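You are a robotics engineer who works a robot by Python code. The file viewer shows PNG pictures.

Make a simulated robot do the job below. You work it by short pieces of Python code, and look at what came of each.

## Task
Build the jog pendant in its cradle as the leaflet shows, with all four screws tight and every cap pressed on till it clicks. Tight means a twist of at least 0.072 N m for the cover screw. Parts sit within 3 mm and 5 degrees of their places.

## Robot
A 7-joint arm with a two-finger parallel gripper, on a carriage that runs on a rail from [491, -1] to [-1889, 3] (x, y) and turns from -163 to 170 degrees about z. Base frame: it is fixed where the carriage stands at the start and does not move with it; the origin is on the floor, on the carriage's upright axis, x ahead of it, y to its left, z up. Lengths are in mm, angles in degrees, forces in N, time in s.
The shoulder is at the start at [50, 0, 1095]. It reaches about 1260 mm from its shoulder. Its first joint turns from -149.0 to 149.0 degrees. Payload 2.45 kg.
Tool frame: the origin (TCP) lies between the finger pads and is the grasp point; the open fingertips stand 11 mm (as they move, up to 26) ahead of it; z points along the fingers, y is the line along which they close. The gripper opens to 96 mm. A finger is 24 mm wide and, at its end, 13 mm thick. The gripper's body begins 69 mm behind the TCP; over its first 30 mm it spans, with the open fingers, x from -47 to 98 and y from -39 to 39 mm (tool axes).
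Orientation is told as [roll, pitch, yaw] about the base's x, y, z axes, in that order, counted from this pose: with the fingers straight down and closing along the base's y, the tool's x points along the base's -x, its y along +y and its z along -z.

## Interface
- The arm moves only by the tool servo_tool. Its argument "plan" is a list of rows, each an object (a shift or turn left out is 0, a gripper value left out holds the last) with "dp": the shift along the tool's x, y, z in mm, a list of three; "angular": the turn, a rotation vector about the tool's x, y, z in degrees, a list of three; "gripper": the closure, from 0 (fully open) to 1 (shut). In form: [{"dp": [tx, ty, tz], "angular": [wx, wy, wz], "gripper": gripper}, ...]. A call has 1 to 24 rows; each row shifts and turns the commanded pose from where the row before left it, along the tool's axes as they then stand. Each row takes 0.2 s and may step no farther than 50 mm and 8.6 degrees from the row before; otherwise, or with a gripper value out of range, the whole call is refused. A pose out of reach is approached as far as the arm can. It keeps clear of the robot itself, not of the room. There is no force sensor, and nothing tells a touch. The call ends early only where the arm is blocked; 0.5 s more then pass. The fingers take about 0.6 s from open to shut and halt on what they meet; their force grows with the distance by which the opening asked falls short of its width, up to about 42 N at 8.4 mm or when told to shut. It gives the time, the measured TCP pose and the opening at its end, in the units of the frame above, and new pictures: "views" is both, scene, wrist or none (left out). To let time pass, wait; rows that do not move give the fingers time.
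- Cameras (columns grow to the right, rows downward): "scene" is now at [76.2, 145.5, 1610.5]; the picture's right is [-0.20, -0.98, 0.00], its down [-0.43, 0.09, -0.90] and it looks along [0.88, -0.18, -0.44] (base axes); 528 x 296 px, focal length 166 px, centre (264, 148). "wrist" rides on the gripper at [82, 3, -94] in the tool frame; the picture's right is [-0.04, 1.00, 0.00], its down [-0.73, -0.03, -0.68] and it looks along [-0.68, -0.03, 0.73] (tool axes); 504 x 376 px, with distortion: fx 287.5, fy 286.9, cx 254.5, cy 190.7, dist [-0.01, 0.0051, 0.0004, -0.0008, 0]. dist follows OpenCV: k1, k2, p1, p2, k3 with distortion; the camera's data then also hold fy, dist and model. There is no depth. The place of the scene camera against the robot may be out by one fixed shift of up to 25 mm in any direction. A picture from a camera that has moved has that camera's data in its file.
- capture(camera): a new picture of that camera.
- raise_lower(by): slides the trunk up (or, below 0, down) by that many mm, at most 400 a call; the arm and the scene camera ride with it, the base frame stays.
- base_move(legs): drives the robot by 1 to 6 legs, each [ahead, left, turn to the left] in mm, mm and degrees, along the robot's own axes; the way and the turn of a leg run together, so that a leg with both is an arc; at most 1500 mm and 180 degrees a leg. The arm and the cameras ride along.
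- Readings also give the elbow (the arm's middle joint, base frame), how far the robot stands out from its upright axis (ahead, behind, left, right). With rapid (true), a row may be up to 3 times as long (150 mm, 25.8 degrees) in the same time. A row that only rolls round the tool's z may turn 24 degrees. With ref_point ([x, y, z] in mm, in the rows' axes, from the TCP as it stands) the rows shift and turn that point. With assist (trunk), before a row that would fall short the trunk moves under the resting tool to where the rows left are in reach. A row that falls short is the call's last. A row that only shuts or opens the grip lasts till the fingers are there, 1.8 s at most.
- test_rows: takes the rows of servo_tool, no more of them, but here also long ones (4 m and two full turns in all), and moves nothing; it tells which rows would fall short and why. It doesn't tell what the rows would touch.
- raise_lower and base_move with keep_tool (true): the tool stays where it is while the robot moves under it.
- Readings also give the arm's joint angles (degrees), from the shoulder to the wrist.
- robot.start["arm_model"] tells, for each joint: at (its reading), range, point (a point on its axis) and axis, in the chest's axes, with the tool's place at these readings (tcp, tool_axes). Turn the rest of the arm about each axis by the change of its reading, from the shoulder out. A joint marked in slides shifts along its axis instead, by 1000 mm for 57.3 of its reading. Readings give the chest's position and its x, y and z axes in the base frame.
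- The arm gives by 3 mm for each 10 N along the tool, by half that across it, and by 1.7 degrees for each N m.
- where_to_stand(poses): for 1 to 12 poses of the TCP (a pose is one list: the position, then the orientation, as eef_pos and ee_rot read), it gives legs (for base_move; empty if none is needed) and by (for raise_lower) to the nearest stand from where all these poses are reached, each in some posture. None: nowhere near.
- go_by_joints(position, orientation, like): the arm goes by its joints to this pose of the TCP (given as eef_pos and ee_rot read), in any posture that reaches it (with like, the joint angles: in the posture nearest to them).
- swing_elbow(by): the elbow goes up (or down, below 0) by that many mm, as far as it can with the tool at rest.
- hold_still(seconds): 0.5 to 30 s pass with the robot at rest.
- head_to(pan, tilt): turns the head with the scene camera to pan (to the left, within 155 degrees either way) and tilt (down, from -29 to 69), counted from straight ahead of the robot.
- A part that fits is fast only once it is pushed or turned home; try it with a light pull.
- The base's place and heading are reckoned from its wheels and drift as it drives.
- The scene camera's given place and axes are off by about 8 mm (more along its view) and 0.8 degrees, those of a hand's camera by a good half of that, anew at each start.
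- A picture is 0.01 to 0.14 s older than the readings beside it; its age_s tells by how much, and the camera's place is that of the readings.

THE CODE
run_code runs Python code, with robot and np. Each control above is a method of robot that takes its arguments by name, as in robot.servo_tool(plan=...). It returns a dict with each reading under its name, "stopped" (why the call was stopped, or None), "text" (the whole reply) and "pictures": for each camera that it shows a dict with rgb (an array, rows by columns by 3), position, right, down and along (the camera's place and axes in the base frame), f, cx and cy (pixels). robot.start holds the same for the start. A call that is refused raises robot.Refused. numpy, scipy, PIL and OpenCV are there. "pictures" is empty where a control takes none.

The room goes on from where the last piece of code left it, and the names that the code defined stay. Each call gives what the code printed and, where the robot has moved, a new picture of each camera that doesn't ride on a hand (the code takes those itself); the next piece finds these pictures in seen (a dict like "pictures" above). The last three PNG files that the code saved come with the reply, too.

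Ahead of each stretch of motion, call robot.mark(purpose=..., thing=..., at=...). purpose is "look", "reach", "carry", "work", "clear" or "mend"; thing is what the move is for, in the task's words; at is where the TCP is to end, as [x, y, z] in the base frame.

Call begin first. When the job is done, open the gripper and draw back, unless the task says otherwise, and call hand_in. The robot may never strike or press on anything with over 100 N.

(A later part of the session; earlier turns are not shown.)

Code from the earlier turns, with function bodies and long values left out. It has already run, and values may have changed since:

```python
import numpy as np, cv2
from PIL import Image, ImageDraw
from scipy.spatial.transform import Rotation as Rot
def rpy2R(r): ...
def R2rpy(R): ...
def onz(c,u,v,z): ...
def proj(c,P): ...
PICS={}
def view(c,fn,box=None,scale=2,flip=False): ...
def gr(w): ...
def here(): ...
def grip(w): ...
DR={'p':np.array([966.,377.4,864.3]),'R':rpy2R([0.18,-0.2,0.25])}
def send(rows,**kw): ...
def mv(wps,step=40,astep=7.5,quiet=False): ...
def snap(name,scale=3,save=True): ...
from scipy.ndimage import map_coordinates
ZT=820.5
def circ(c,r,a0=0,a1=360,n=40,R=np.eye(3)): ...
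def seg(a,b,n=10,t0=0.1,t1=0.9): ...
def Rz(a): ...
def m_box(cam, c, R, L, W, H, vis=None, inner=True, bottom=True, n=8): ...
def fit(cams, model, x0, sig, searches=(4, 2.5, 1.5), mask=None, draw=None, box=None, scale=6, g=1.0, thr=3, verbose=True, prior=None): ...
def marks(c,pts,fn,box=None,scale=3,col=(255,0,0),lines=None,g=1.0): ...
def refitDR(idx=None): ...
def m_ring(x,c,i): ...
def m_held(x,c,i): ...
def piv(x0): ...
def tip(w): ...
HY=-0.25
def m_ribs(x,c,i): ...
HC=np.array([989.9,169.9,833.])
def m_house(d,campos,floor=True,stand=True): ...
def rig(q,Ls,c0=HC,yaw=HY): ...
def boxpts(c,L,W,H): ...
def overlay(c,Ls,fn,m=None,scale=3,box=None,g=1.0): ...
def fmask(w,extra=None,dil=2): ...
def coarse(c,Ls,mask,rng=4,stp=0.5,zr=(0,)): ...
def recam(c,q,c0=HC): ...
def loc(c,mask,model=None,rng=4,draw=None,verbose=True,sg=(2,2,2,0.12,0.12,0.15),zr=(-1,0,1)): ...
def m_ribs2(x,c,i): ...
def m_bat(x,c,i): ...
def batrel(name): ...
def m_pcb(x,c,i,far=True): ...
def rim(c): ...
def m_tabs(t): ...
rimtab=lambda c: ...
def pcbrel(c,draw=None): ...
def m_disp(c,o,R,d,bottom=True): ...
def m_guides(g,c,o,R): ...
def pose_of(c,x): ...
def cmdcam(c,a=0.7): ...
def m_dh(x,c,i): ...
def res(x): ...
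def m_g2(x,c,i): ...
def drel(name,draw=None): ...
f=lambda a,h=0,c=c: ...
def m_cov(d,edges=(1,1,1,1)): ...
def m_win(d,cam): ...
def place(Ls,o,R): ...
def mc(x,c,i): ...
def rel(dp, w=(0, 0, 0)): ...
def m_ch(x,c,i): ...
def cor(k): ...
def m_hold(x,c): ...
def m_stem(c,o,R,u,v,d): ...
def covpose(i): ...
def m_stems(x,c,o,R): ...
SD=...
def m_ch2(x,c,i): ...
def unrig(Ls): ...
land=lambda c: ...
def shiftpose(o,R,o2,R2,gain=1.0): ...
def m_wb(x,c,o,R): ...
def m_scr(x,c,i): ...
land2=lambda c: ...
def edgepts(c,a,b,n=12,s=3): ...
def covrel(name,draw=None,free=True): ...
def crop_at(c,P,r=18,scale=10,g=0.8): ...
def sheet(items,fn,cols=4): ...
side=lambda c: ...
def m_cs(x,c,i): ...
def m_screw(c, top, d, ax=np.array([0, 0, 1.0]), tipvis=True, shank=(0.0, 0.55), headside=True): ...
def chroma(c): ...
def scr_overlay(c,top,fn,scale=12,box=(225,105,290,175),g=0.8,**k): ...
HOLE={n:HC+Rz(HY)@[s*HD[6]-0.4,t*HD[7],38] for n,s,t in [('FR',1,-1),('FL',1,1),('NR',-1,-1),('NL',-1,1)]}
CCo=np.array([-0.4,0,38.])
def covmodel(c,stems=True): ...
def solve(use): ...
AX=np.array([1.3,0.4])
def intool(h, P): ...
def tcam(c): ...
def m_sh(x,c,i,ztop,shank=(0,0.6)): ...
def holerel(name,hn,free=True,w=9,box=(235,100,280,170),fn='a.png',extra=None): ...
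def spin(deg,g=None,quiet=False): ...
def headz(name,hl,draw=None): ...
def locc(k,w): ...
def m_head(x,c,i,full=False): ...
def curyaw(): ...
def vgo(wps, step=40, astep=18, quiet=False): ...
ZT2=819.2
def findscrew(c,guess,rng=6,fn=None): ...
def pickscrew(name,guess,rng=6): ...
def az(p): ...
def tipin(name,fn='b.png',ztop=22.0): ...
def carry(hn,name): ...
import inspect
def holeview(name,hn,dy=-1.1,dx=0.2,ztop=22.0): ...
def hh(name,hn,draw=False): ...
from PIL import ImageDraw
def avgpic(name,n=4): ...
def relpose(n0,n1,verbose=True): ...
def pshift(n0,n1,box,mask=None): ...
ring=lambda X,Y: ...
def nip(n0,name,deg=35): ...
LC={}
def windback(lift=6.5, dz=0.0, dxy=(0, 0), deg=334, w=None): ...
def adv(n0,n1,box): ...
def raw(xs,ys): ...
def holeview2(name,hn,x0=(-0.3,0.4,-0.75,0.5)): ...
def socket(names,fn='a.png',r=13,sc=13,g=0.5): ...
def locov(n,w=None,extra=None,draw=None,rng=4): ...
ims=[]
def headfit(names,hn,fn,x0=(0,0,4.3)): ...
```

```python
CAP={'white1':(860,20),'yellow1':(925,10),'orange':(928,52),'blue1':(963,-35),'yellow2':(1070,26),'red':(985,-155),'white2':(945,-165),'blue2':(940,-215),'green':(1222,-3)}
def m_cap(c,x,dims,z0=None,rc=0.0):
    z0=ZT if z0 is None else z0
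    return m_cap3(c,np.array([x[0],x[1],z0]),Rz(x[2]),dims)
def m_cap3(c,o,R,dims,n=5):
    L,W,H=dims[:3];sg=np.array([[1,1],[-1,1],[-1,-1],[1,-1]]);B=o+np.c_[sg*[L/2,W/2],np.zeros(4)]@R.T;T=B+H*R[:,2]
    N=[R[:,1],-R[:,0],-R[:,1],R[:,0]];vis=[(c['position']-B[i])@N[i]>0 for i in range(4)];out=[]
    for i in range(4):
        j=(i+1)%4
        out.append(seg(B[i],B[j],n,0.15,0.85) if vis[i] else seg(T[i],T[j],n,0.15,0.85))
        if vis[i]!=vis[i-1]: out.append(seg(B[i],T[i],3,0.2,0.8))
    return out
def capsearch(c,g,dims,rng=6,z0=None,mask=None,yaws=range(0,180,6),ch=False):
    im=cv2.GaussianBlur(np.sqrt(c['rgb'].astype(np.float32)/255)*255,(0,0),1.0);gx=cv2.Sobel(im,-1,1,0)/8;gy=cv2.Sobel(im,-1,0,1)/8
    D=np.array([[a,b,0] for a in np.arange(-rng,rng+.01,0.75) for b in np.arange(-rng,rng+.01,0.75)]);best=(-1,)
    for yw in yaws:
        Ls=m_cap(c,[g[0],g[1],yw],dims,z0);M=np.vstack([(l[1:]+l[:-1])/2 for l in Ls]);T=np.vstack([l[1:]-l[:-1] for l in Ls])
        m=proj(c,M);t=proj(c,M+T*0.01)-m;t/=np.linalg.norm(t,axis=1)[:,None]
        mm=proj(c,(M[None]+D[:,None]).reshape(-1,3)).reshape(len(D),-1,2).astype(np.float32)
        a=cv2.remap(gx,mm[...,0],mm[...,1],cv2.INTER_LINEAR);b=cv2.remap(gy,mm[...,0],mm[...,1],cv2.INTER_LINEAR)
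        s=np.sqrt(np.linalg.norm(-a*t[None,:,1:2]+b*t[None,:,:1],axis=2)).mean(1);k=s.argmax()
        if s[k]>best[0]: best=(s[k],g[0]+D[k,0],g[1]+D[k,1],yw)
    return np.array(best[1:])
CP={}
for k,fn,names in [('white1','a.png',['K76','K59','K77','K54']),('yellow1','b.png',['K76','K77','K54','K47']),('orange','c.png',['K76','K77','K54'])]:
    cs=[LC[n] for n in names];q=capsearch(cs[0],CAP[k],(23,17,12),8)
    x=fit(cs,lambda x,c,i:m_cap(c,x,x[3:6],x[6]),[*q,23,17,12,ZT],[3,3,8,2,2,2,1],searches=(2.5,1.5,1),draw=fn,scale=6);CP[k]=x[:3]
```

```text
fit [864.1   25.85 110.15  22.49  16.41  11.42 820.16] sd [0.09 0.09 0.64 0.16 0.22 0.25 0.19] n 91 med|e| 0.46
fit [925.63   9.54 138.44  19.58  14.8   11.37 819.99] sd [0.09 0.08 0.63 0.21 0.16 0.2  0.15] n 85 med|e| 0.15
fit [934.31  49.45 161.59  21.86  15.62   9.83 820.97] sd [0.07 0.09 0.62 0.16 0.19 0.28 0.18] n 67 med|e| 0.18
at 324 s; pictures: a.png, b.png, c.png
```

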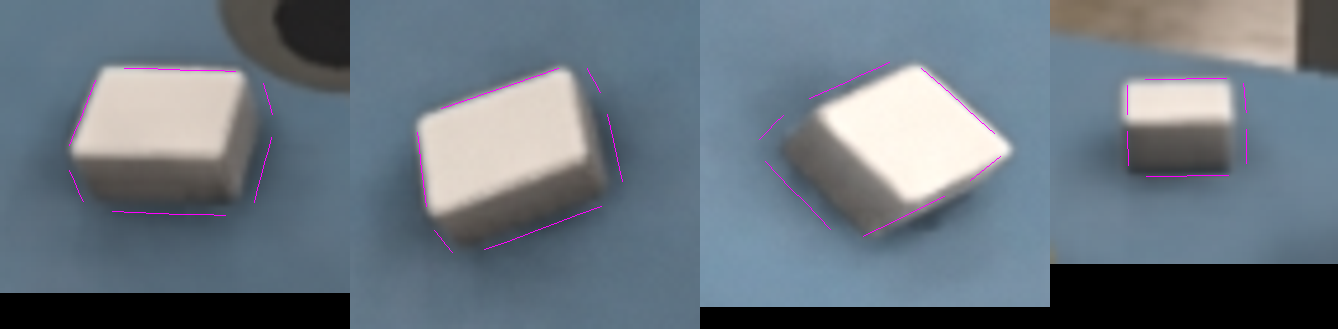

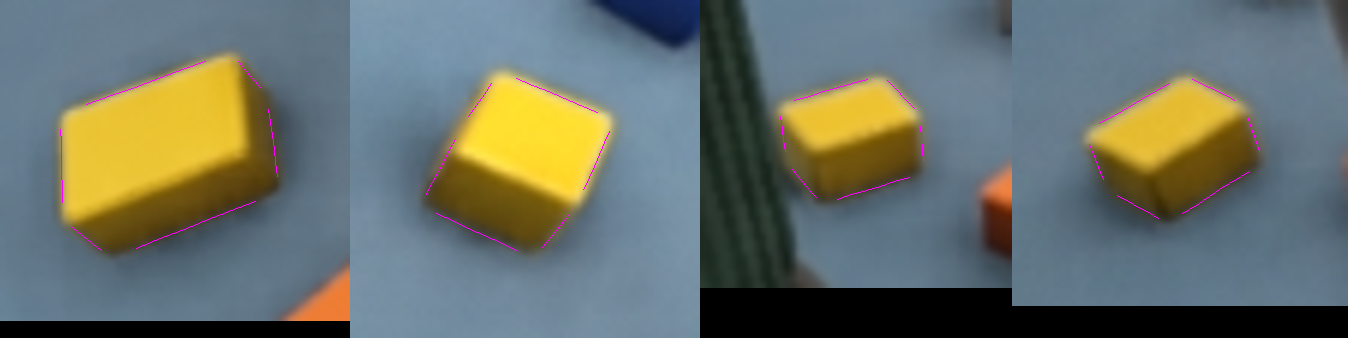

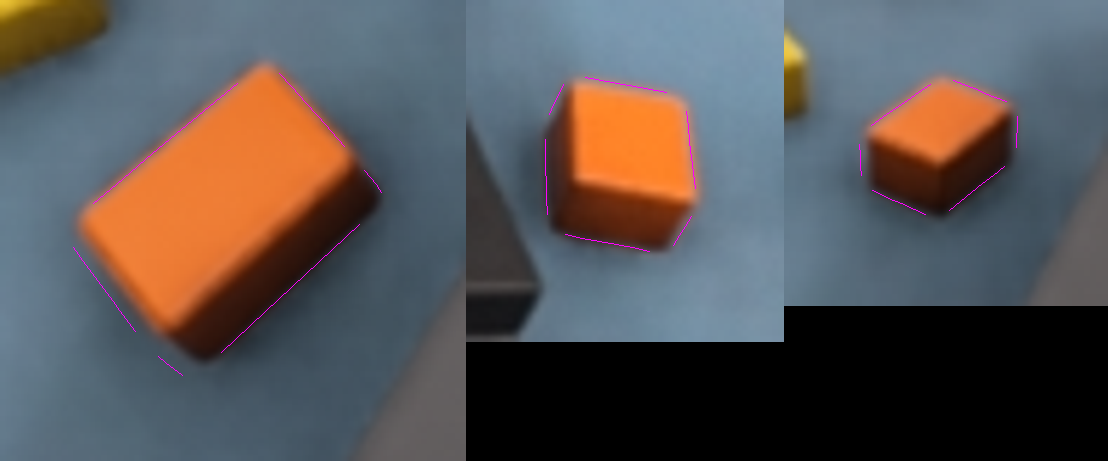

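```python
CDIM=(19.7,14.8,11.4);ZC=820.0
def fitcap(names,g,rng=8,cams=None,sig=(3,3,8),yaws=range(0,180,6),z0=ZC,ch=False):
    cs=cams or [LC[n] for n in names];q=capsearch(cs[0],g,CDIM,rng,z0,yaws=yaws)
    x=fit([chroma(c) for c in cs] if ch else cs,lambda x,c,i:m_cap(c,x,CDIM,z0),q,sig,searches=(2,1.5,1),verbose=False);ims=[]
    for c in cs:
        u,v=proj(c,[x[0],x[1],z0+6])[0];r=int(np.clip(4800/np.linalg.norm(c['position']-[x[0],x[1],z0]),14,45))
        ims.append(marks(c,[],'/tmp/t.png',(int(u-r),int(v-r),int(u+r),int(v+r)),80/r,lines=[proj(c,l) for l in m_cap(c,x,CDIM,z0)],g=0.8))
    return x,ims
allims=[]
for k,names in [('white1',['K76','K59','K77']),('yellow1',['K76','K77','K54']),('orange',['K76','K77','K54']),('blue1',['K47','K77','K45m']),('yellow2',['K54','K47','K77']),('red',['K54','K45m']),('white2',['K54','K45m']),('blue2',['K54','K45m'])]:
    x,ims=fitcap(names,CP.get(k,CAP[k]),10);CP[k]=x;print(k,x);allims+=ims+[Image.new('RGB',(160,160))]*(3-len(ims))
sheet(allims,'a.png',6)
```

```text
white1 [863.5   24.3  110.75]
yellow1 [925.61   9.53 138.23]
orange [933.99  49.5  162.59]
blue1 [963.27 -36.05 118.09]
yellow2 [1068.77   23.09  107.59]
red [ 990.75 -140.31  174.19]
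white2 [ 946.52 -174.49   77.3 ]
blue2 [ 928.35 -218.19   77.63]
at 324 s; pictures: a.png
```

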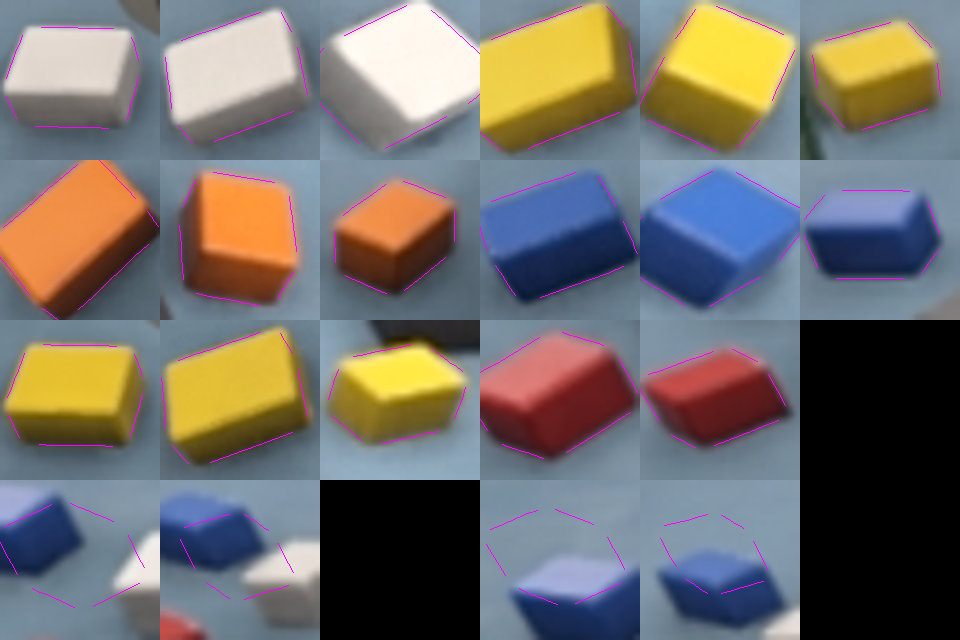

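```python
allims=[]
for k,s in [('white2',(226,248)),('blue2',(132,220))]:
    g=np.ravel(onz(LC['K54'],504-s[0]/3-.5,376-s[1]/3-.5,ZC+11.4));x,ims=fitcap(['K54','K45m'],g[:2],8);CP[k]=x;print(k,x);allims+=ims
sheet(allims,'b.png',4)
ZG=ZT2+29.3
def capyaw(k,near=-90):
    y=CP[k][2];return y+180*round((near-y)/180)
def gocap(k,name,lift=26,w=24,zh=878,first=12,near=-90):
    p=DR['p'].copy();y=curyaw();y1=capyaw(k,near);R1=rpy2R([0,0,y1])
    tgt=np.array([CP[k][0],CP[k][1],zh])+[1.2,-0.8,0]-R1@[AX[0],AX[1],0]
    robot.mark(purpose='reach',thing=k.rstrip('12')+' cap',at=[float(tgt[0]),float(tgt[1]),float(ZG)])
    d=tgt-p;d[2]=0;n=np.linalg.norm(d);u=d/n;zt=p[2]+lift
    a=p+[0,0,first];b=p+12*u;b[2]=zt;c=tgt-14*u;c[2]=min(zt,max(zh+18,zt-0.0))
    if tgt[1]<-20: 
        s=(p[1]-45)/(-u[1]);m=p+s*u;m[2]=zt;c[2]=max(zh+14,zt-0.35*(n-14-s));W=[(m,y+(y1-y)*s/n,w,42)]
    else: W=[]
    vgo([(a,None,None,first),(b,y+0.06*(y1-y),w,25)]+W+[(c,y1,w,42),(tgt,y1,None,22)])
    return seecap(k,name)
def seecap(k,name,rng=4,fn='a.png'):
    snap(name,save=False);cc=cmdcam(cor(name));y0=CP[k][2]
    mask=fmask(cc['op']);q=capsearch(cc,CP[k],CDIM,rng,ZT2,yaws=np.arange(y0-9,y0+9.1,3))
    x=fit([cc],lambda x,c,i:m_cap(c,x,CDIM,ZT2),q,(2,2,5),searches=(2,1.5,1),verbose=False,mask=mask)
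    t=cc['Rt'].T@(np.r_[x[:2],ZT2]-cc['T']);dy=(x[2]-R2rpy(cc['Rt'])[2]+90)%180-90
    print(k,'at',x,'in tool',t,'dyaw',round(dy,1))
    u,v=proj(cc,[x[0],x[1],ZT2+6])[0];marks(cc,[],fn,(int(u-45),int(v-45),int(u+45),int(v+45)),6,lines=[proj(cc,l) for l in m_cap(cc,x,CDIM,ZT2)],g=0.8)
    return t,dy
t,dy=gocap('white1','M1')
```

```text
white2 [ 949.11 -144.97   19.97]
blue2 [ 942.12 -195.36   94.12]
t 326.3 T [863.7   22.64 878.93] [  0.18   0.11 -69.32] open 23.3 | T-cmd [-1.09  0.5   0.93] [ 0.17 -0.13 -0.07] j [-2.6, 89.9, 0.6, 0.6, 0.2, -89.8, 71.9]
white1 at [864.41  22.97 110.01] in tool [ 0.54  0.01 59.08] dyaw -0.7
at 326 s; pictures: scene, b.png, a.png
```

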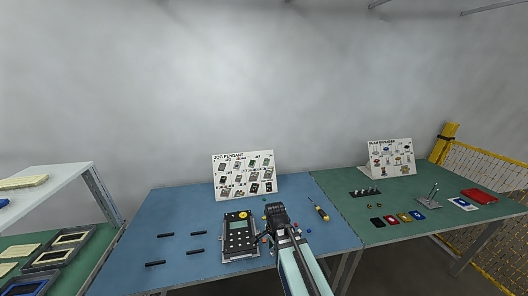

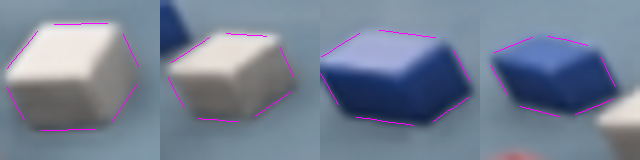

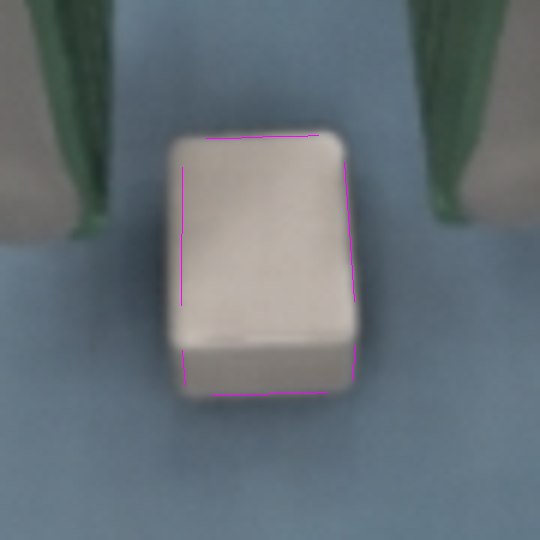

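```python
cc=cmdcam(cor('M1'));x=fit([cc],lambda x,c,i:m_cap(c,x,x[3:6],ZT2),[864.4,23.3,110,20.5,16,11.4],[2,2,4,2,2,2],searches=(2,1.5,1))
t=cc['Rt'].T@(np.r_[x[:2],ZT2]-cc['T']);print(t)
def capdown(t,dy,z=None):
    p=DR['p']+DR['R']@[t[0]-AX[0],t[1]-AX[1],0];y=curyaw()+dy;z=ZG if z is None else z
    vgo([([p[0],p[1],z+13],y,None,18),([p[0],p[1],z],y,None,7)])
capdown(t,(x[2]-R2rpy(cc['Rt'])[2]+90)%180-90);snap('M2',save=False);grip(0);avgpic('M3')
sheet([marks(tcam(PICS[n]),[],'/tmp/t.png',(215,95,300,185),7,g=0.8) for n in('M2','M3')],'a.png',2)
```

```text
fit [864.8   23.47 111.02  19.23  15.72  12.77] sd [0.15 0.4  0.59 0.81 0.15 1.26] n 26 med|e| 0.13
[ 0.87  0.55 59.08]
t 327.2 T [865.5   21.8  848.78] [  0.17   0.14 -68.87] open 23.3 | T-cmd [0.42 0.01 0.28] [ 0.2  -0.11  0.04] j [-2.6, 86.5, 0.7, 0.7, 0.2, -86.3, 71.4]
opening 15.9
at 328 s; pictures: scene, a.png
```

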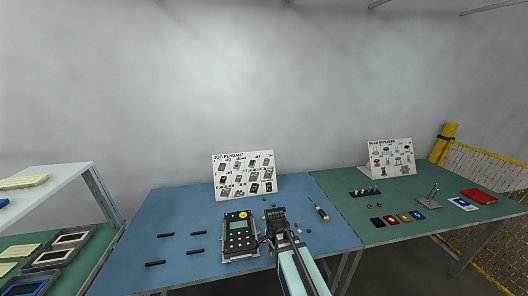

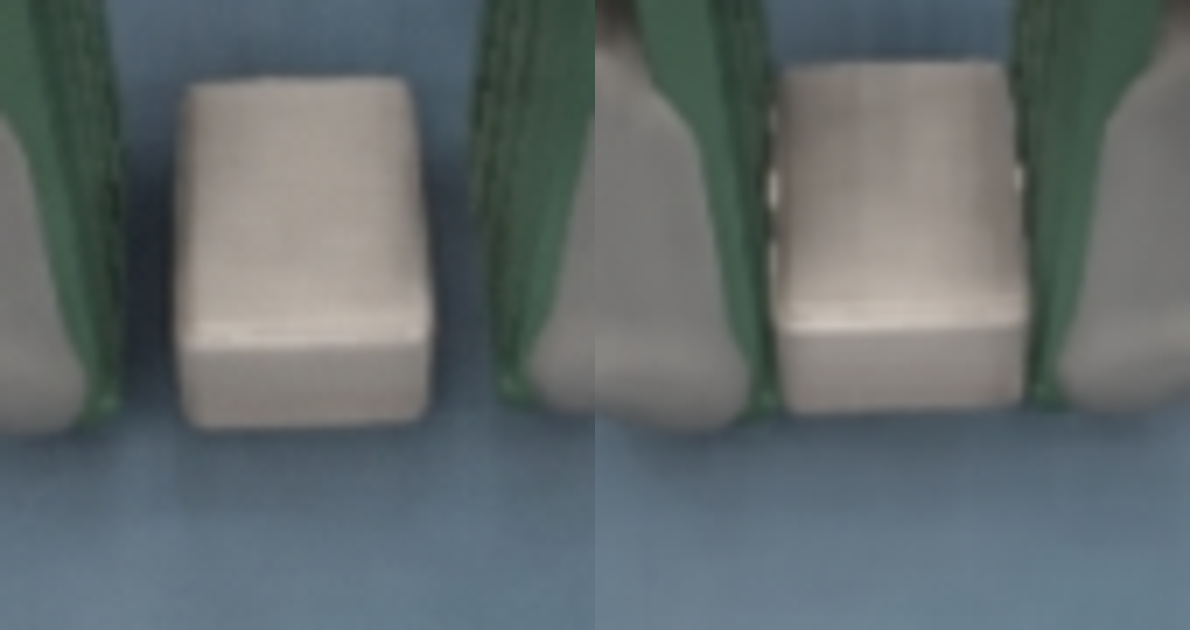

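```python
relpose('M2','M3')
def m_capf(c,o,R,dims,rc=0.8,sides=True):
    # cap with rounded edges seen from its end: far top edge, near top edge, near bottom edge, sides
    L,W,H=dims;k=0.29*rc*1.0
    P=lambda a,b,h:o+R@np.array([a,b,h])
    s=1 if (c['position']-o)@R[:,0]>0 else -1
    out=[seg(P(-s*(L/2-k),-W/2,H-k),P(-s*(L/2-k),W/2,H-k),8,.2,.8),seg(P(s*(L/2-0.1),-W/2,H-0.6),P(s*(L/2-0.1),W/2,H-0.6),8,.2,.8),seg(P(s*(L/2-0.1),-W/2,0.2),P(s*(L/2-0.1),W/2,0.2),8,.2,.8)]
    if sides:
        for q in(1,-1): out+=[seg(P(-L/2,q*W/2,H-rc),P(L/2,q*W/2,H-rc),8,.15,.85),seg(P(s*(L/2-rc),q*W/2,0),P(s*(L/2-rc),q*W/2,H),3,.2,.8)]
    return out
cs=[cmdcam(cor('M1')),cmdcam(cor('M2'))]
x=fit(cs,lambda x,c,i:m_capf(c,np.array([x[0]+i*x[7],x[1]+i*x[8],x[6]]),Rz(x[2]),x[3:6]),[864.6,23.4,111,20.5,16,11.5,ZT2,0,0],[2,2,3,2,0.05,2,1.5,2,2],searches=(2,1.5,1),draw='a.png',scale=9)
# joint fit with the side views
for k,names in [('yellow1',['K76','K77','K54','K47']),('white1',['K76','K59','K77','K54'])]:
    fit([LC[n] for n in names],lambda x,c,i:m_cap(c,x,x[3:6],x[6]),[*CP[k],20,15.3,11.4,820.],[3,3,8,2,2,2,1],searches=(1.5,1))
```

```text
M2 -> M3 shift [-0.08 -0.04  1.18] turn [ 0.06  0.05 -0.01] n 254 med 0.788
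fit [864.93  23.08 110.76  21.21  16.    10.48 819.96  -0.05   0.43] sd [0.11 0.29 0.32 0.13 0.05 0.15 0.59 0.07 0.09] n 92 med|e| 0.13
fit [925.64   9.53 138.02  19.53  14.78  11.4  819.98] sd [0.05 0.07 0.59 0.11 0.14 0.17 0.13] n 104 med|e| 0.21
fit [863.5   24.28 111.09  20.01  15.28  11.71 819.54] sd [0.06 0.06 0.57 0.12 0.14 0.23 0.16] n 100 med|e| 0.23
at 328 s; pictures: a.png
```

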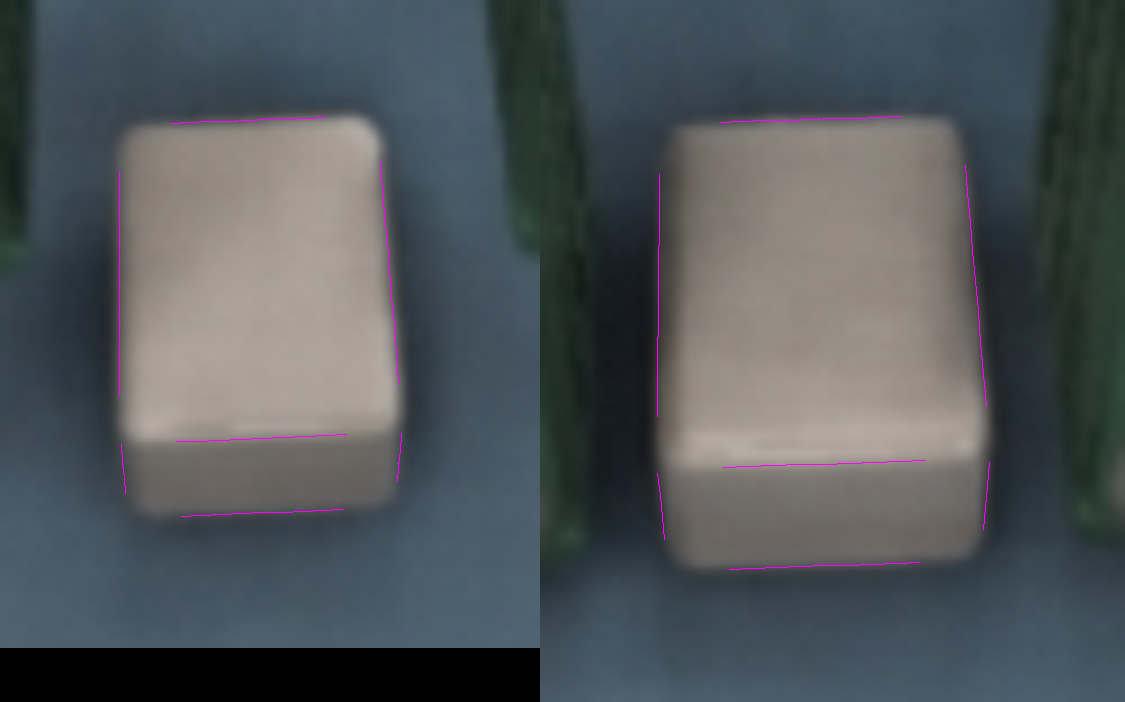

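```python
CD2=(21.1,16.,10.7)
def stem(r,s): return HC+Rz(HY)@(CCo+[SD[0]-r*SD[1],s*SD[2],0])
def capin(name,zb=27.8,x0=1.3,sig=(2,1,0.01,3)):
    t=tcam(PICS[name]);RZ=np.diag([1.,-1,-1])
    m=lambda x,c,i:m_capf(c,np.array([x[0],x[1],x[2]]),Rot.from_rotvec([0,x[3],0],degrees=True).as_matrix()@RZ,CD2,sides=False)+[seg([x[0]+9.7,x[1]+q*8,x[2]],[x[0]+9.7,x[1]+q*8,x[2]-10.7],3,.2,.8) for q in(1,-1)]
    im=cv2.GaussianBlur(np.sqrt(t['rgb'].astype(np.float32)),(0,0),0.8);gy=np.linalg.norm(cv2.Sobel(im,-1,0,1),axis=2);best=(-1,0)
    for xx in np.arange(x0-4,x0+4,0.25):
        P=np.vstack([proj(t,l) for l in m([xx,0.3,zb,0],t,0)[:3]]);s=np.sqrt(map_coordinates(gy,[P[:,1],P[:,0]],order=1)).sum()
        if s>best[0]: best=(s,xx)
    x=fit([t],m,[best[1],0.3,zb,0],[sig[0],0.2,sig[2],0.5],searches=(1.5,1),verbose=False);return x,m(x,t,0)
def capbox(x): return [boxpts([x[0],x[1],x[2]+0.5],23,18,12)]
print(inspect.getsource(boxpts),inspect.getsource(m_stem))
xc,_=capin('M3');print('cap in hand',xc)
def carrycap(k,r,s,name,xc,zh=917.,zt=926.,y1=-90.25):
    S=stem(r,s);R1=rpy2R([0,0,y1]);tgt=np.array([S[0],S[1],zh])+[2.2,0.3,0]-R1@[xc[0],xc[1],0]
    robot.mark(purpose='carry',thing=k.rstrip('12')+' cap',at=[float(tgt[0]),float(tgt[1]),899.])
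    p=DR['p'].copy();y=curyaw();d=tgt-p;d[2]=0;n=np.linalg.norm(d);u=d/n
    s1=max(20,(35-p[1])/u[1]);b=p+s1*u;b[2]=zt-6;c=tgt-14*u;c[2]=zt
    W=[(p+[0,0,20],None,None,10)]
    if s1>90: e=p+25*u;e[2]=p[2]+45;W+=[(e,y+(y1-y)*0.1,None,30)]
    vgo(W+[(b,y+(y1-y)*0.6,None,36),(c,y1,None,36),(tgt,y1,None,10)])
    return seestem(name,r,s,xc)
def seestem(name,r,s,xc,fn='a.png',own=True):
    avgpic(name,3);c=cor(name);mk=fmask(16,[np.array([[xc[0]+a*11.5,xc[1]+b*9,xc[2]-h] for a in(1,-1) for b in(1,-1) for h in(-0.5,12)])])
    h=loc(c,mk,model=covmodel2,verbose=False,sg=(3,3,3,.12,.12,.15),zr=(-2,-1,0,1,2));LC[name]=h
    S=stem(r,s);sl=intool(h,S);x2,Ls=capin(name,xc[2],xc[0]);t=tcam(PICS[name])
    print(name,'stem foot in tool',sl,'cap',x2,'T*-cmd',h['T']-c['cp'],'yaw',R2rpy(h['Rt'])[2].round(2))
    marks(h,[],fn,(170,60,345,215),6,g=0.7,lines=[proj(h,l) for l in rig(np.zeros(6),covmodel2(h))]+[proj(t,l) for l in Ls])
    return sl,x2
DONE=set()
def covmodel2(c):
    cam=Rz(-HY)@(c['position']-HC)-CCo;cl=dict(c);cl['position']=cam
    Ls=covmodel(c,stems=False)
    for r in range(3):
        for s in(-1,0,1):
            if (r,s) not in DONE: Ls+=[l+CCo for l in m_stem(cl,np.zeros(3),np.eye(3),SD[0]-r*SD[1],s*SD[2],SD[3:7])]
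    return Ls
sl,xc=carrycap('white1',0,1,'M4',xc);view(PICS['M4'],'b.png',scale=2,flip=True)
```

```text
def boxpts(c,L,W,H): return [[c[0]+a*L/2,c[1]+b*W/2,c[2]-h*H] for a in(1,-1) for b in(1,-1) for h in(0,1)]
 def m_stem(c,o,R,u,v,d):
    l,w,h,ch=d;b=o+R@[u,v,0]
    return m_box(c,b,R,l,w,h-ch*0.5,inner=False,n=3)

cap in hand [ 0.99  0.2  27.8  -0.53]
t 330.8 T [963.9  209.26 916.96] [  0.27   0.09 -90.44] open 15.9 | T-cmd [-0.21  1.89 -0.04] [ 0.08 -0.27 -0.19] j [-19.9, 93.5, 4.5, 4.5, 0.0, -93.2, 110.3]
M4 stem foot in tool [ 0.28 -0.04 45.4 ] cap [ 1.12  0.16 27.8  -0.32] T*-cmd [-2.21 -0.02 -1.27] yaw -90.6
at 331 s; pictures: scene, a.png, b.png
```

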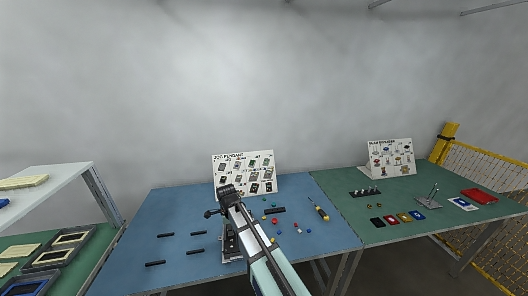

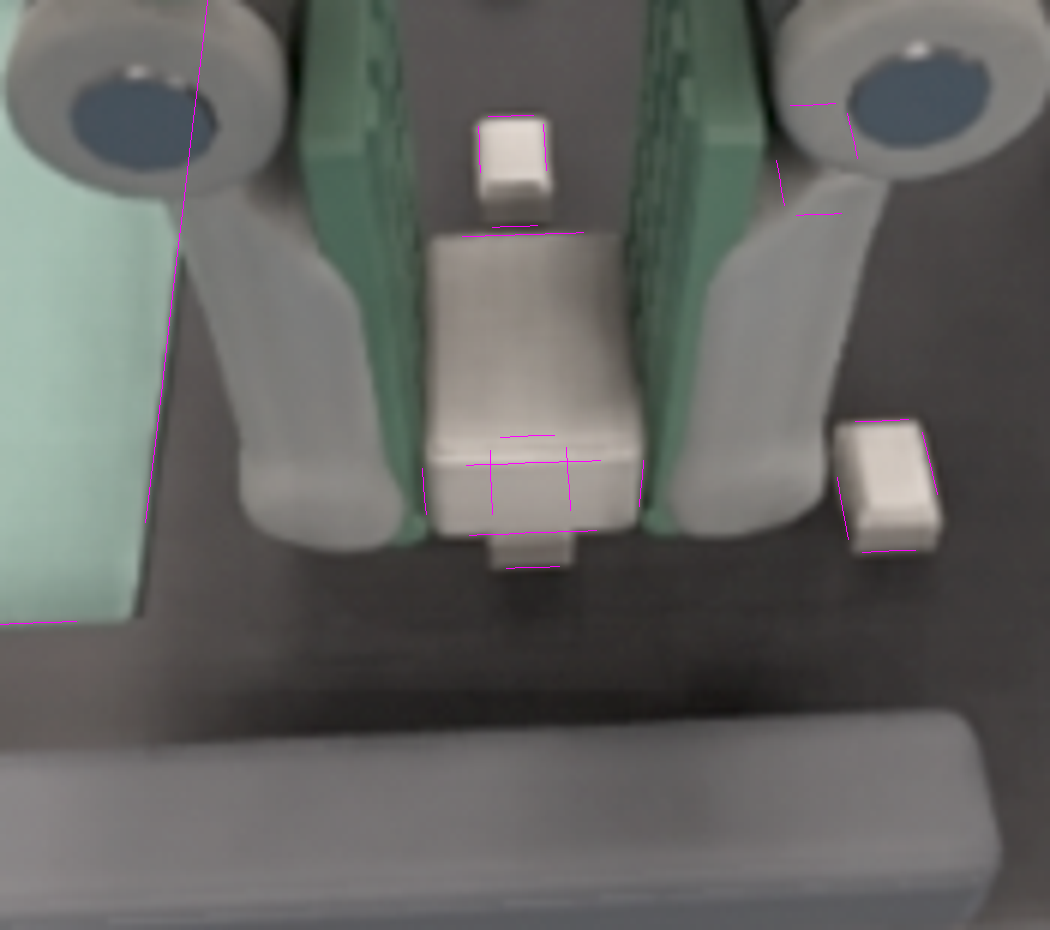

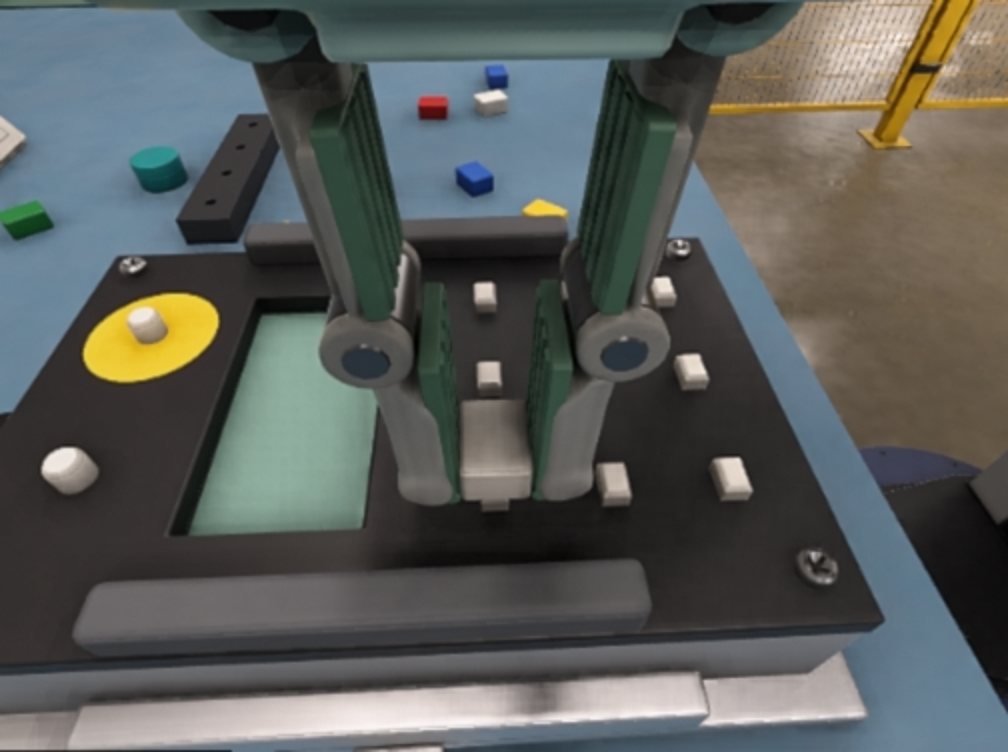

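```python
p,R=rel([-1.0,-0.4,8.8],[0,0,-0.3]);mv([(p,R,None,5)])
sl,xc=seestem('M5',0,1,xc)
```

```text
t 331.6 T [962.33 206.72 908.58] [  0.2    0.08 -89.92] open 15.9 | T-cmd [-1.38  0.35  0.38] [ 0.08 -0.2   0.03] eef-cmd [-1.01 -0.07 -0.9 ] j [-19.7, 92.7, 4.5, 4.5, 0.0, -92.4, 109.6]
M5 stem foot in tool [ 2.22  0.22 36.57] cap [ 1.2   0.21 27.8  -0.18] T*-cmd [-1.97 -0.97 -1.25] yaw -90.03
at 332 s; pictures: scene, a.png
```

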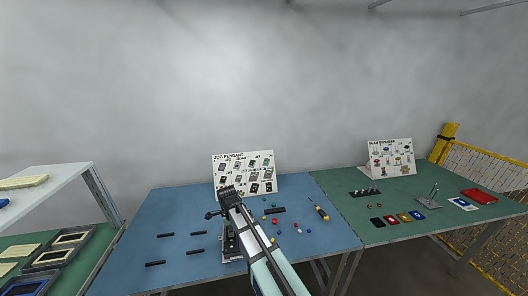

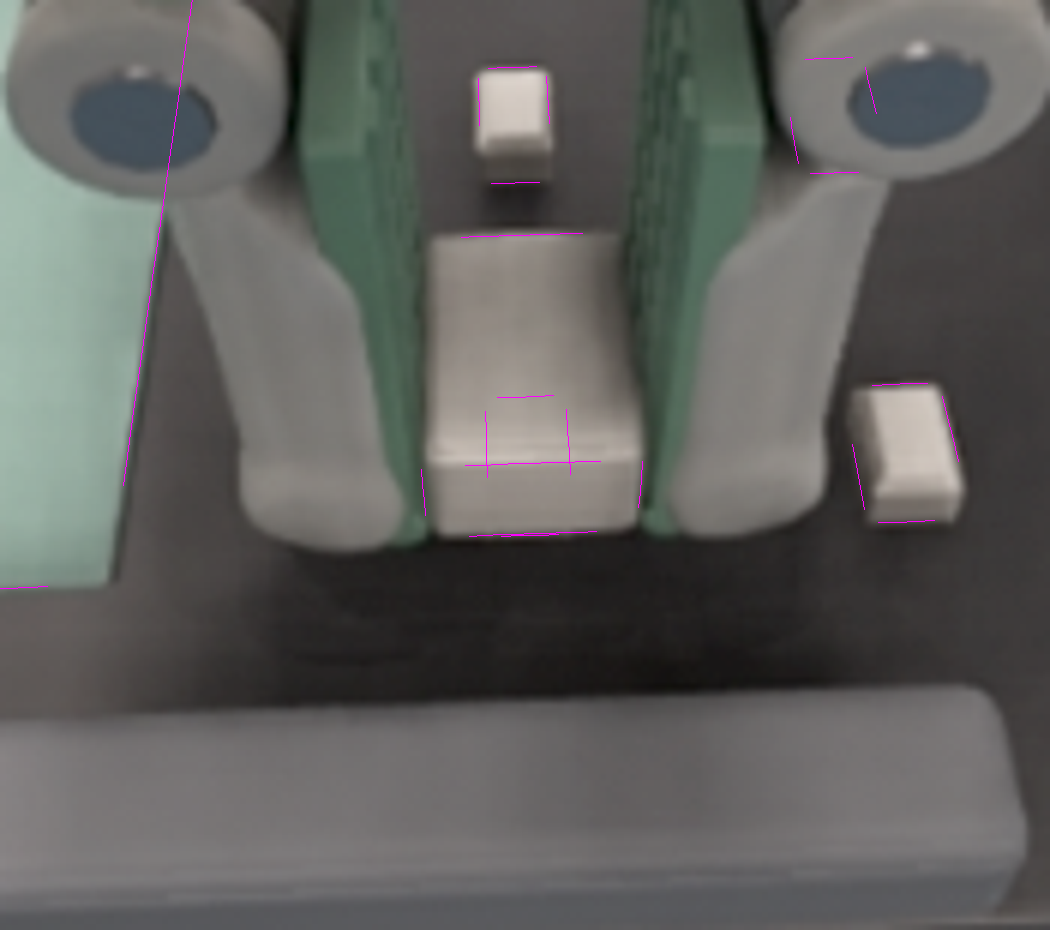

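```python
p,R=rel([0.8,0,0.4]);p2,_=rel([0.8,0,7.0]);mv([(p,R,None),(p2,R,None,2.5)])
sl,xc=seestem('M6',0,1,xc)
```

```text
t 332.7 T [963.78 206.97 901.21] [  0.34  -0.02 -89.98] open 15.9 | T-cmd [ 0.08 -0.21  0.01] [-0.02 -0.34 -0.03] eef-cmd [-0.61  0.73 -0.3 ] j [-19.7, 92.1, 4.5, 4.5, -0.1, -91.8, 109.7]
M6 stem foot in tool [ 1.54  0.03 30.36] cap [ 1.08  0.2  27.8  -0.47] T*-cmd [-1.8  -1.07 -0.43] yaw -90.08
at 333 s; pictures: scene, a.png
```

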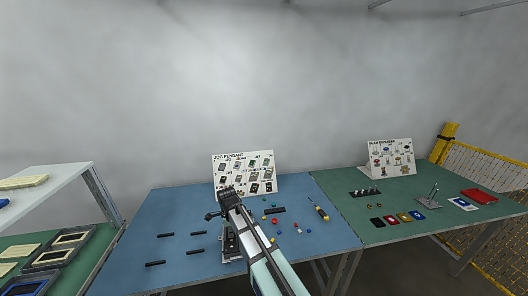

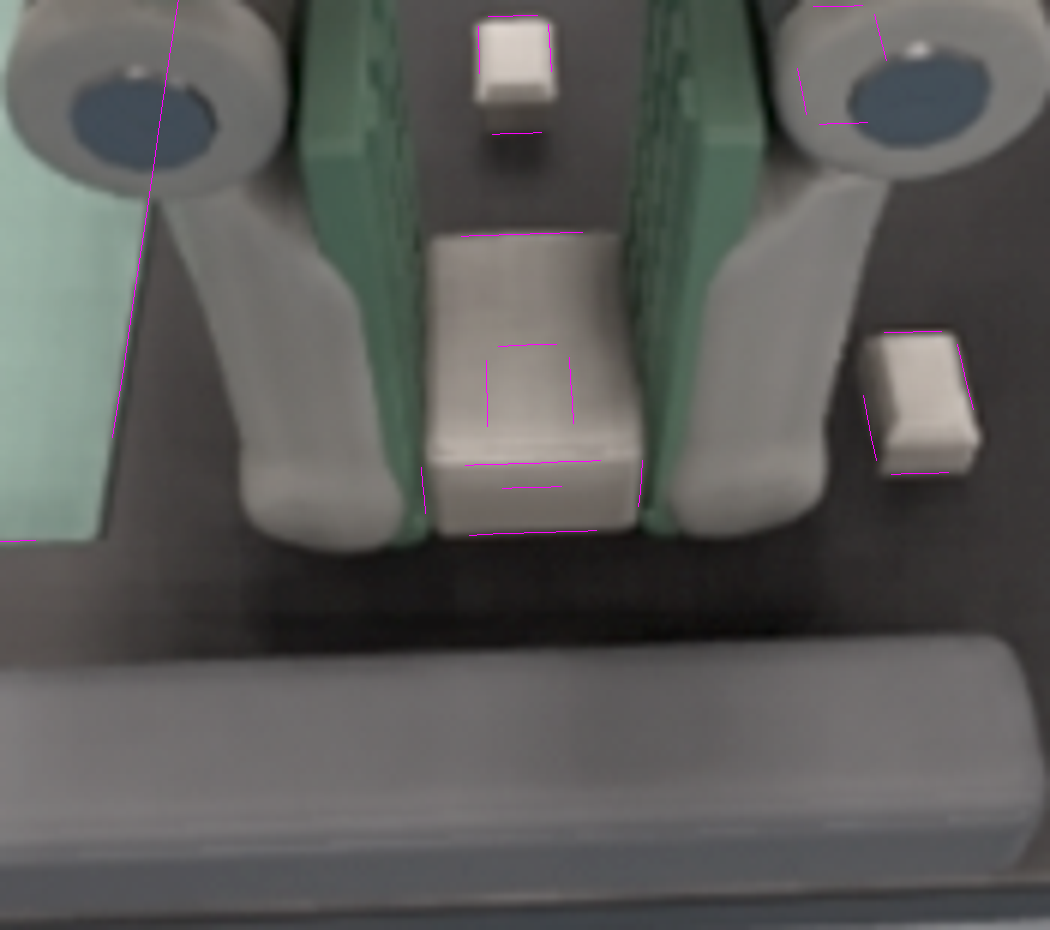

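```python
robot.mark(purpose='work',thing='white cap',at=[962.,207.,898.])
def capmask(xc): return fmask(16,[np.array([[xc[0]+a*11.5,xc[1]+b*9,xc[2]-h] for a in(1,-1) for b in(1,-1) for h in(-0.5,12)])])
def zcov(name,xc,r,s,avg=3):
    avgpic(name,avg);c=cor(name);h=loc(c,capmask(xc),model=covmodel2,verbose=False,sg=(3,3,3,.12,.12,.15),zr=(-2,-1,0,1,2));LC[name]=h
    sl=intool(h,stem(r,s));x2,_=capin(name,xc[2],xc[0])
    print(name,'cmd z %.1f'%c['cp'][2],'stem foot',sl,'cap x %.2f'%x2[0],'T*-cmd z %.2f'%(h['T']-c['cp'])[2]);return sl
prev='M6'
for i in range(3):
    p,R=rel([0,0,2.5]);mv([(p,R,None)],quiet=True);n='M7'+'abc'[i];zcov(n,xc,0,1);relpose(prev,n);prev=n
sheet([marks(tcam(PICS[n]),[],'/tmp/t.png',(215,95,300,215),4,g=0.7) for n in('M6','M7a','M7b','M7c')],'a.png',4)
```

```text
M7a cmd z 898.7 stem foot [ 1.61  0.13 29.46] cap x 1.12 T*-cmd z 1.18
M6 -> M7a shift [-0.   -0.03  0.89] turn [ 0.01 -0.02 -0.01] n 211 med 0.249
M7b cmd z 896.2 stem foot [ 1.59  0.07 29.33] cap x 1.12 T*-cmd z 3.54
M7a -> M7b shift [-0.01 -0.02  0.1 ] turn [-0.04  0.03 -0.01] n 215 med 0.128
M7c cmd z 893.7 stem foot [ 1.94 -0.   28.44] cap x 1.11 T*-cmd z 5.16
M7b -> M7c shift [-0.42  0.04  1.06] turn [-0.   -0.07  0.02] n 215 med 0.126
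at 334 s; pictures: scene, a.png
```

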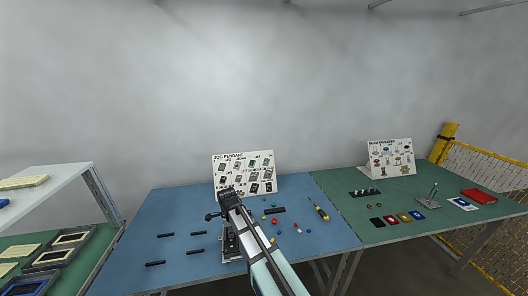

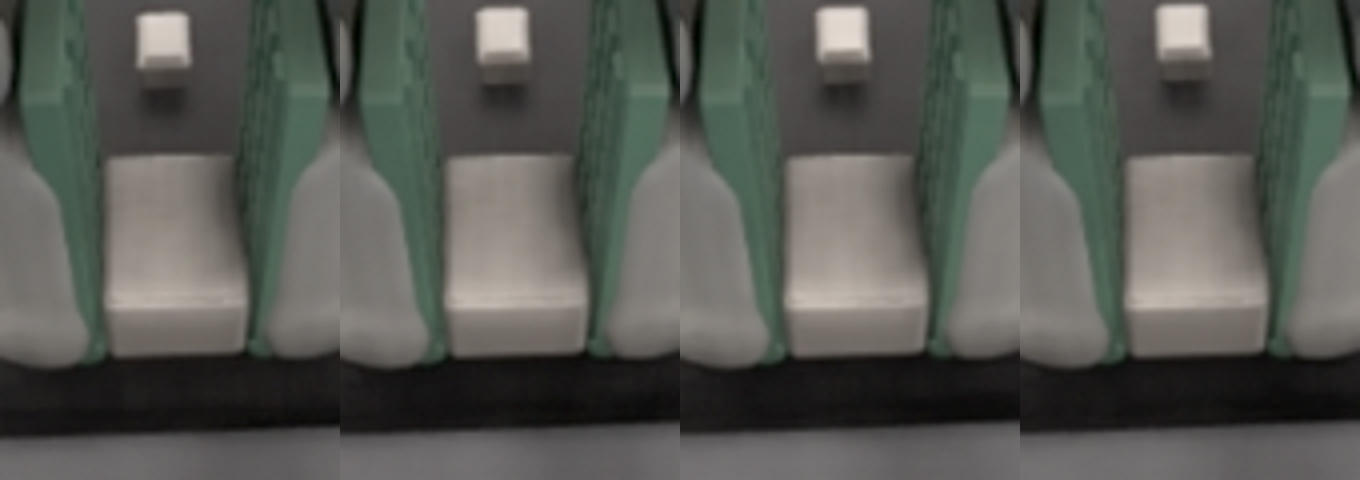

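```python
p,R=rel([0,0,2.5]);mv([(p,R,None)],quiet=True);zcov('M7d',xc,0,1);relpose('M7c','M7d')
p=DR['p'].copy();p[2]=901.6;mv([(p,R,None,5.5)],quiet=True);zcov('M8',xc,0,1);relpose('M7d','M8')
```

```text
M7d cmd z 891.2 stem foot [ 1.93  0.02 28.42] cap x 1.08 T*-cmd z 7.64
M7c -> M7d shift [ 0.01 -0.01 -0.01] turn [ 0.02 -0.07  0.  ] n 216 med 0.111
M8 cmd z 901.6 stem foot [ 1.91  0.04 28.39] cap x 1.07 T*-cmd z -2.79
M7d -> M8 shift [ 0.01  0.   -0.  ] turn [ 0.14 -0.03 -0.  ] n 216 med 0.172
at 335 s; pictures: scene
```

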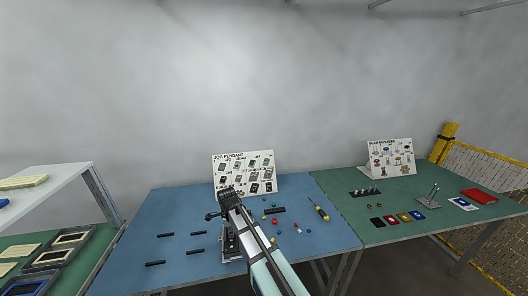

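```python
DONE.add((0,1));CDIM=(20.5,15.6,11.0)
def covmodel2(c):
    cam=Rz(-HY)@(c['position']-HC)-CCo;cl=dict(c);cl['position']=cam
    Ls=covmodel(c,stems=False)
    for r in range(3):
        for s in(-1,0,1):
            if (r,s) not in DONE: Ls+=[l+CCo for l in m_stem(cl,np.zeros(3),np.eye(3),SD[0]-r*SD[1],s*SD[2],SD[3:7])]
            else: Ls+=[l+CCo for l in m_cap3(cl,np.array([SD[0]-r*SD[1],s*SD[2],0.5]),Rz(90),CDIM,3)]
    return Ls
def release(k,w=21,dy=0.):
    robot.mark(purpose='clear',thing=k.rstrip('12')+' cap',at=[float(DR['p'][0]),float(DR['p'][1]),915.])
    r=send([{'dp':[0,dy,1.5],'gripper':gr(w)},{},{}]);print('open',r['opening'])
release('white1',22);snap('M9',save=False)
t,dy=gocap('blue1','M10',lift=24,first=13)
marks(tcam(PICS['M9']),[],'b.png',(190,70,325,215),5,g=0.7)
```

```text
open 21.0
t 338.2 T [963.72 -38.05 877.82] [  0.03  -0.01 -61.83] open 23.6 | T-cmd [-1.01  0.14 -0.18] [ 0.   -0.03  0.08] j [3.6, 89.9, 3.5, 3.5, 0.0, -89.9, 58.2]
blue1 at [965.28 -37.14 118.95] in tool [ 0.49  1.2  58.75] dyaw 0.8
at 338 s; pictures: scene, a.png, b.png
```

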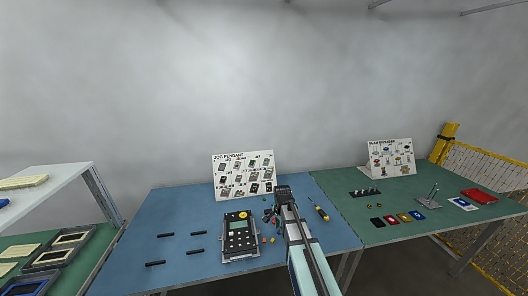

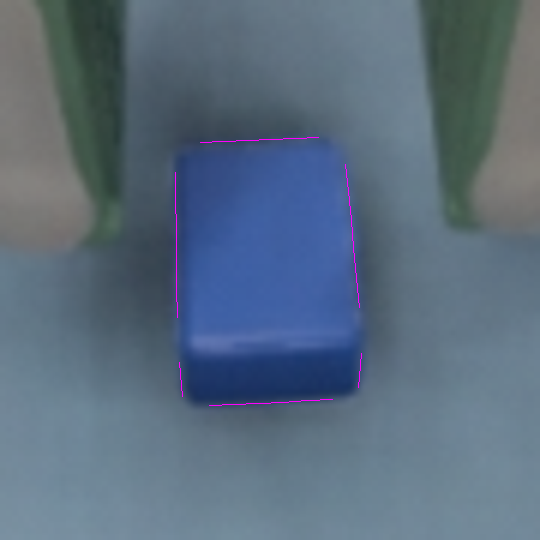

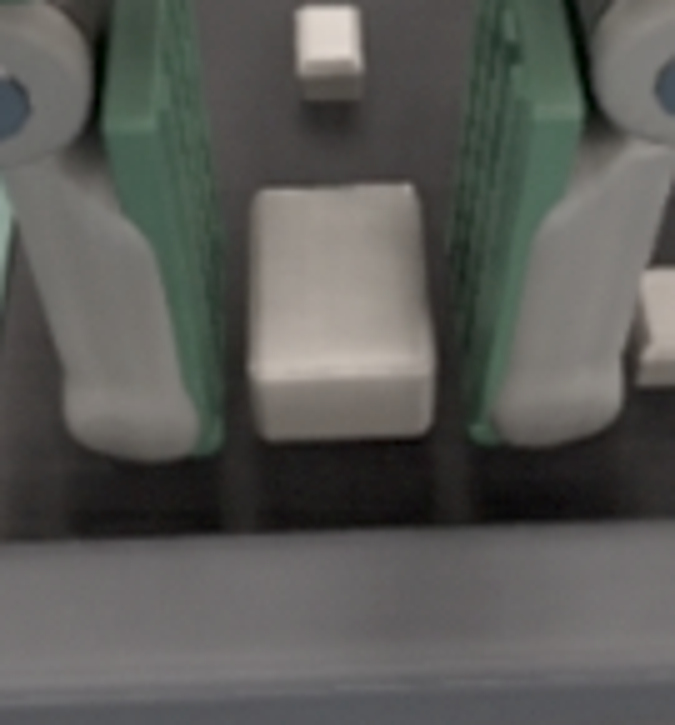

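```python
def takecap(t,dy,name):
    capdown(t,dy,ZG+0.4);r=grip(0);avgpic(name,2)
    xc,Ls=capin(name,28.3);print('cap in hand',xc);return xc,r['opening']
def carrycap(k,r,s,name,xc,zt=926.,y1=-90.0):
    S=stem(r,s);R1=rpy2R([0,0,y1]);zh=871+1.2+7.3+2.3+xc[2];tgt=np.array([S[0],S[1],zh])+OFF-R1@[xc[0],xc[1],0]
    robot.mark(purpose='carry',thing=k.rstrip('12')+' cap',at=[float(tgt[0]),float(tgt[1]),899.])
    p=DR['p'].copy();y=curyaw();d=tgt-p;d[2]=0;n=np.linalg.norm(d);u=d/n
    s1=max(20,(38-p[1])/u[1]);b=p+s1*u;b[2]=zt-6;c=tgt-14*u;c[2]=zt
    W=[(p+[0,0,20],None,None,10)]
    if s1>60: e=p+16*u;e[2]=p[2]+45;W+=[(e,y+(y1-y)*0.1,None,30)]
    vgo(W+[(b,y+(y1-y)*0.6,None,36),(c,y1,None,36),(tgt+[0,0,8],y1,None,17),(tgt,y1,None,4)])
    return seestem(name,r,s,xc)
OFF=np.array([1.95,0.7,0])
xc,op=takecap(t,dy,'M11')
if 15<op<17: sl,xc=carrycap('blue1',0,0,'M12',xc)
```

```text
t 339.2 T [965.01 -36.18 848.34] [ -0.09  -0.02 -61.41] open 23.6 | T-cmd [-0.81  2.34 -0.56] [-0.06  0.07 -0.28] j [3.5, 87.1, 3.6, 3.6, -0.1, -87.2, 57.8]
opening 16.2 
cap in hand [ 0.41  0.31 28.3   0.  ]
t 342.9 T [963.13 172.3  911.31] [  0.33   0.19 -89.87] open 16.2 | T-cmd [-0.47  1.99  1.21] [ 0.19 -0.33  0.13] j [-16.5, 93.0, 4.2, 4.2, 0.0, -92.7, 106.4]
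M12 stem foot in tool [-0.75  0.13 39.02] cap [ 0.72  0.18 28.3   0.44] T*-cmd [-1.97  0.02 -0.71] yaw -89.97
at 343 s; pictures: scene, a.png
```

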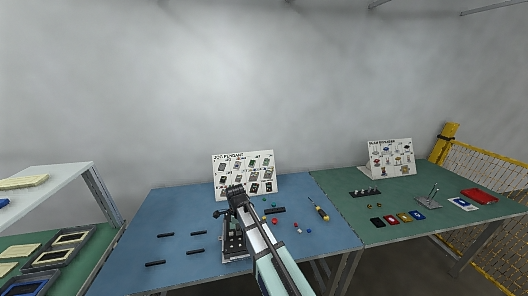

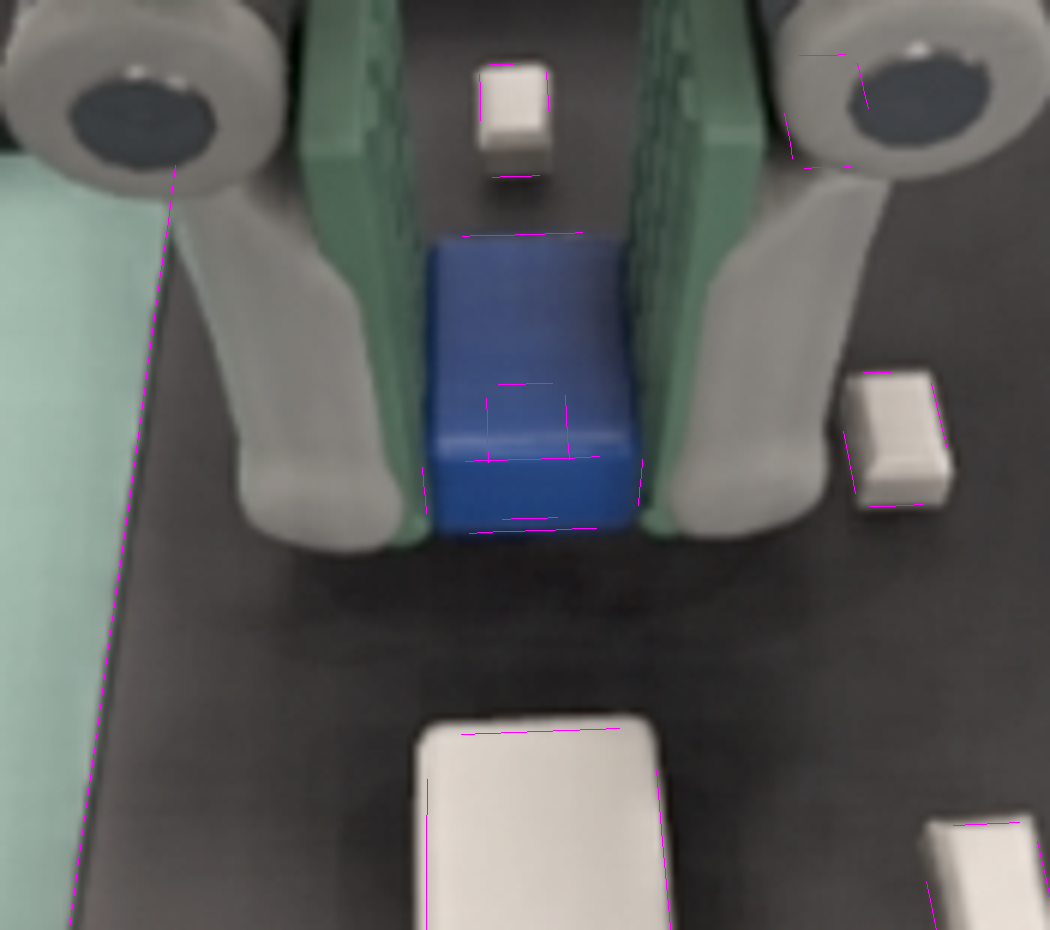

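```python
p,R=rel([-1.2,0.1,2.2]);mv([(p,R,None)],quiet=True)
sl=zcov('M13',xc,0,0)
```

```text
M13 cmd z 907.9 stem foot [ 0.32  0.32 36.86] cap x 0.68 T*-cmd z -0.67
at 343 s; pictures: scene
```

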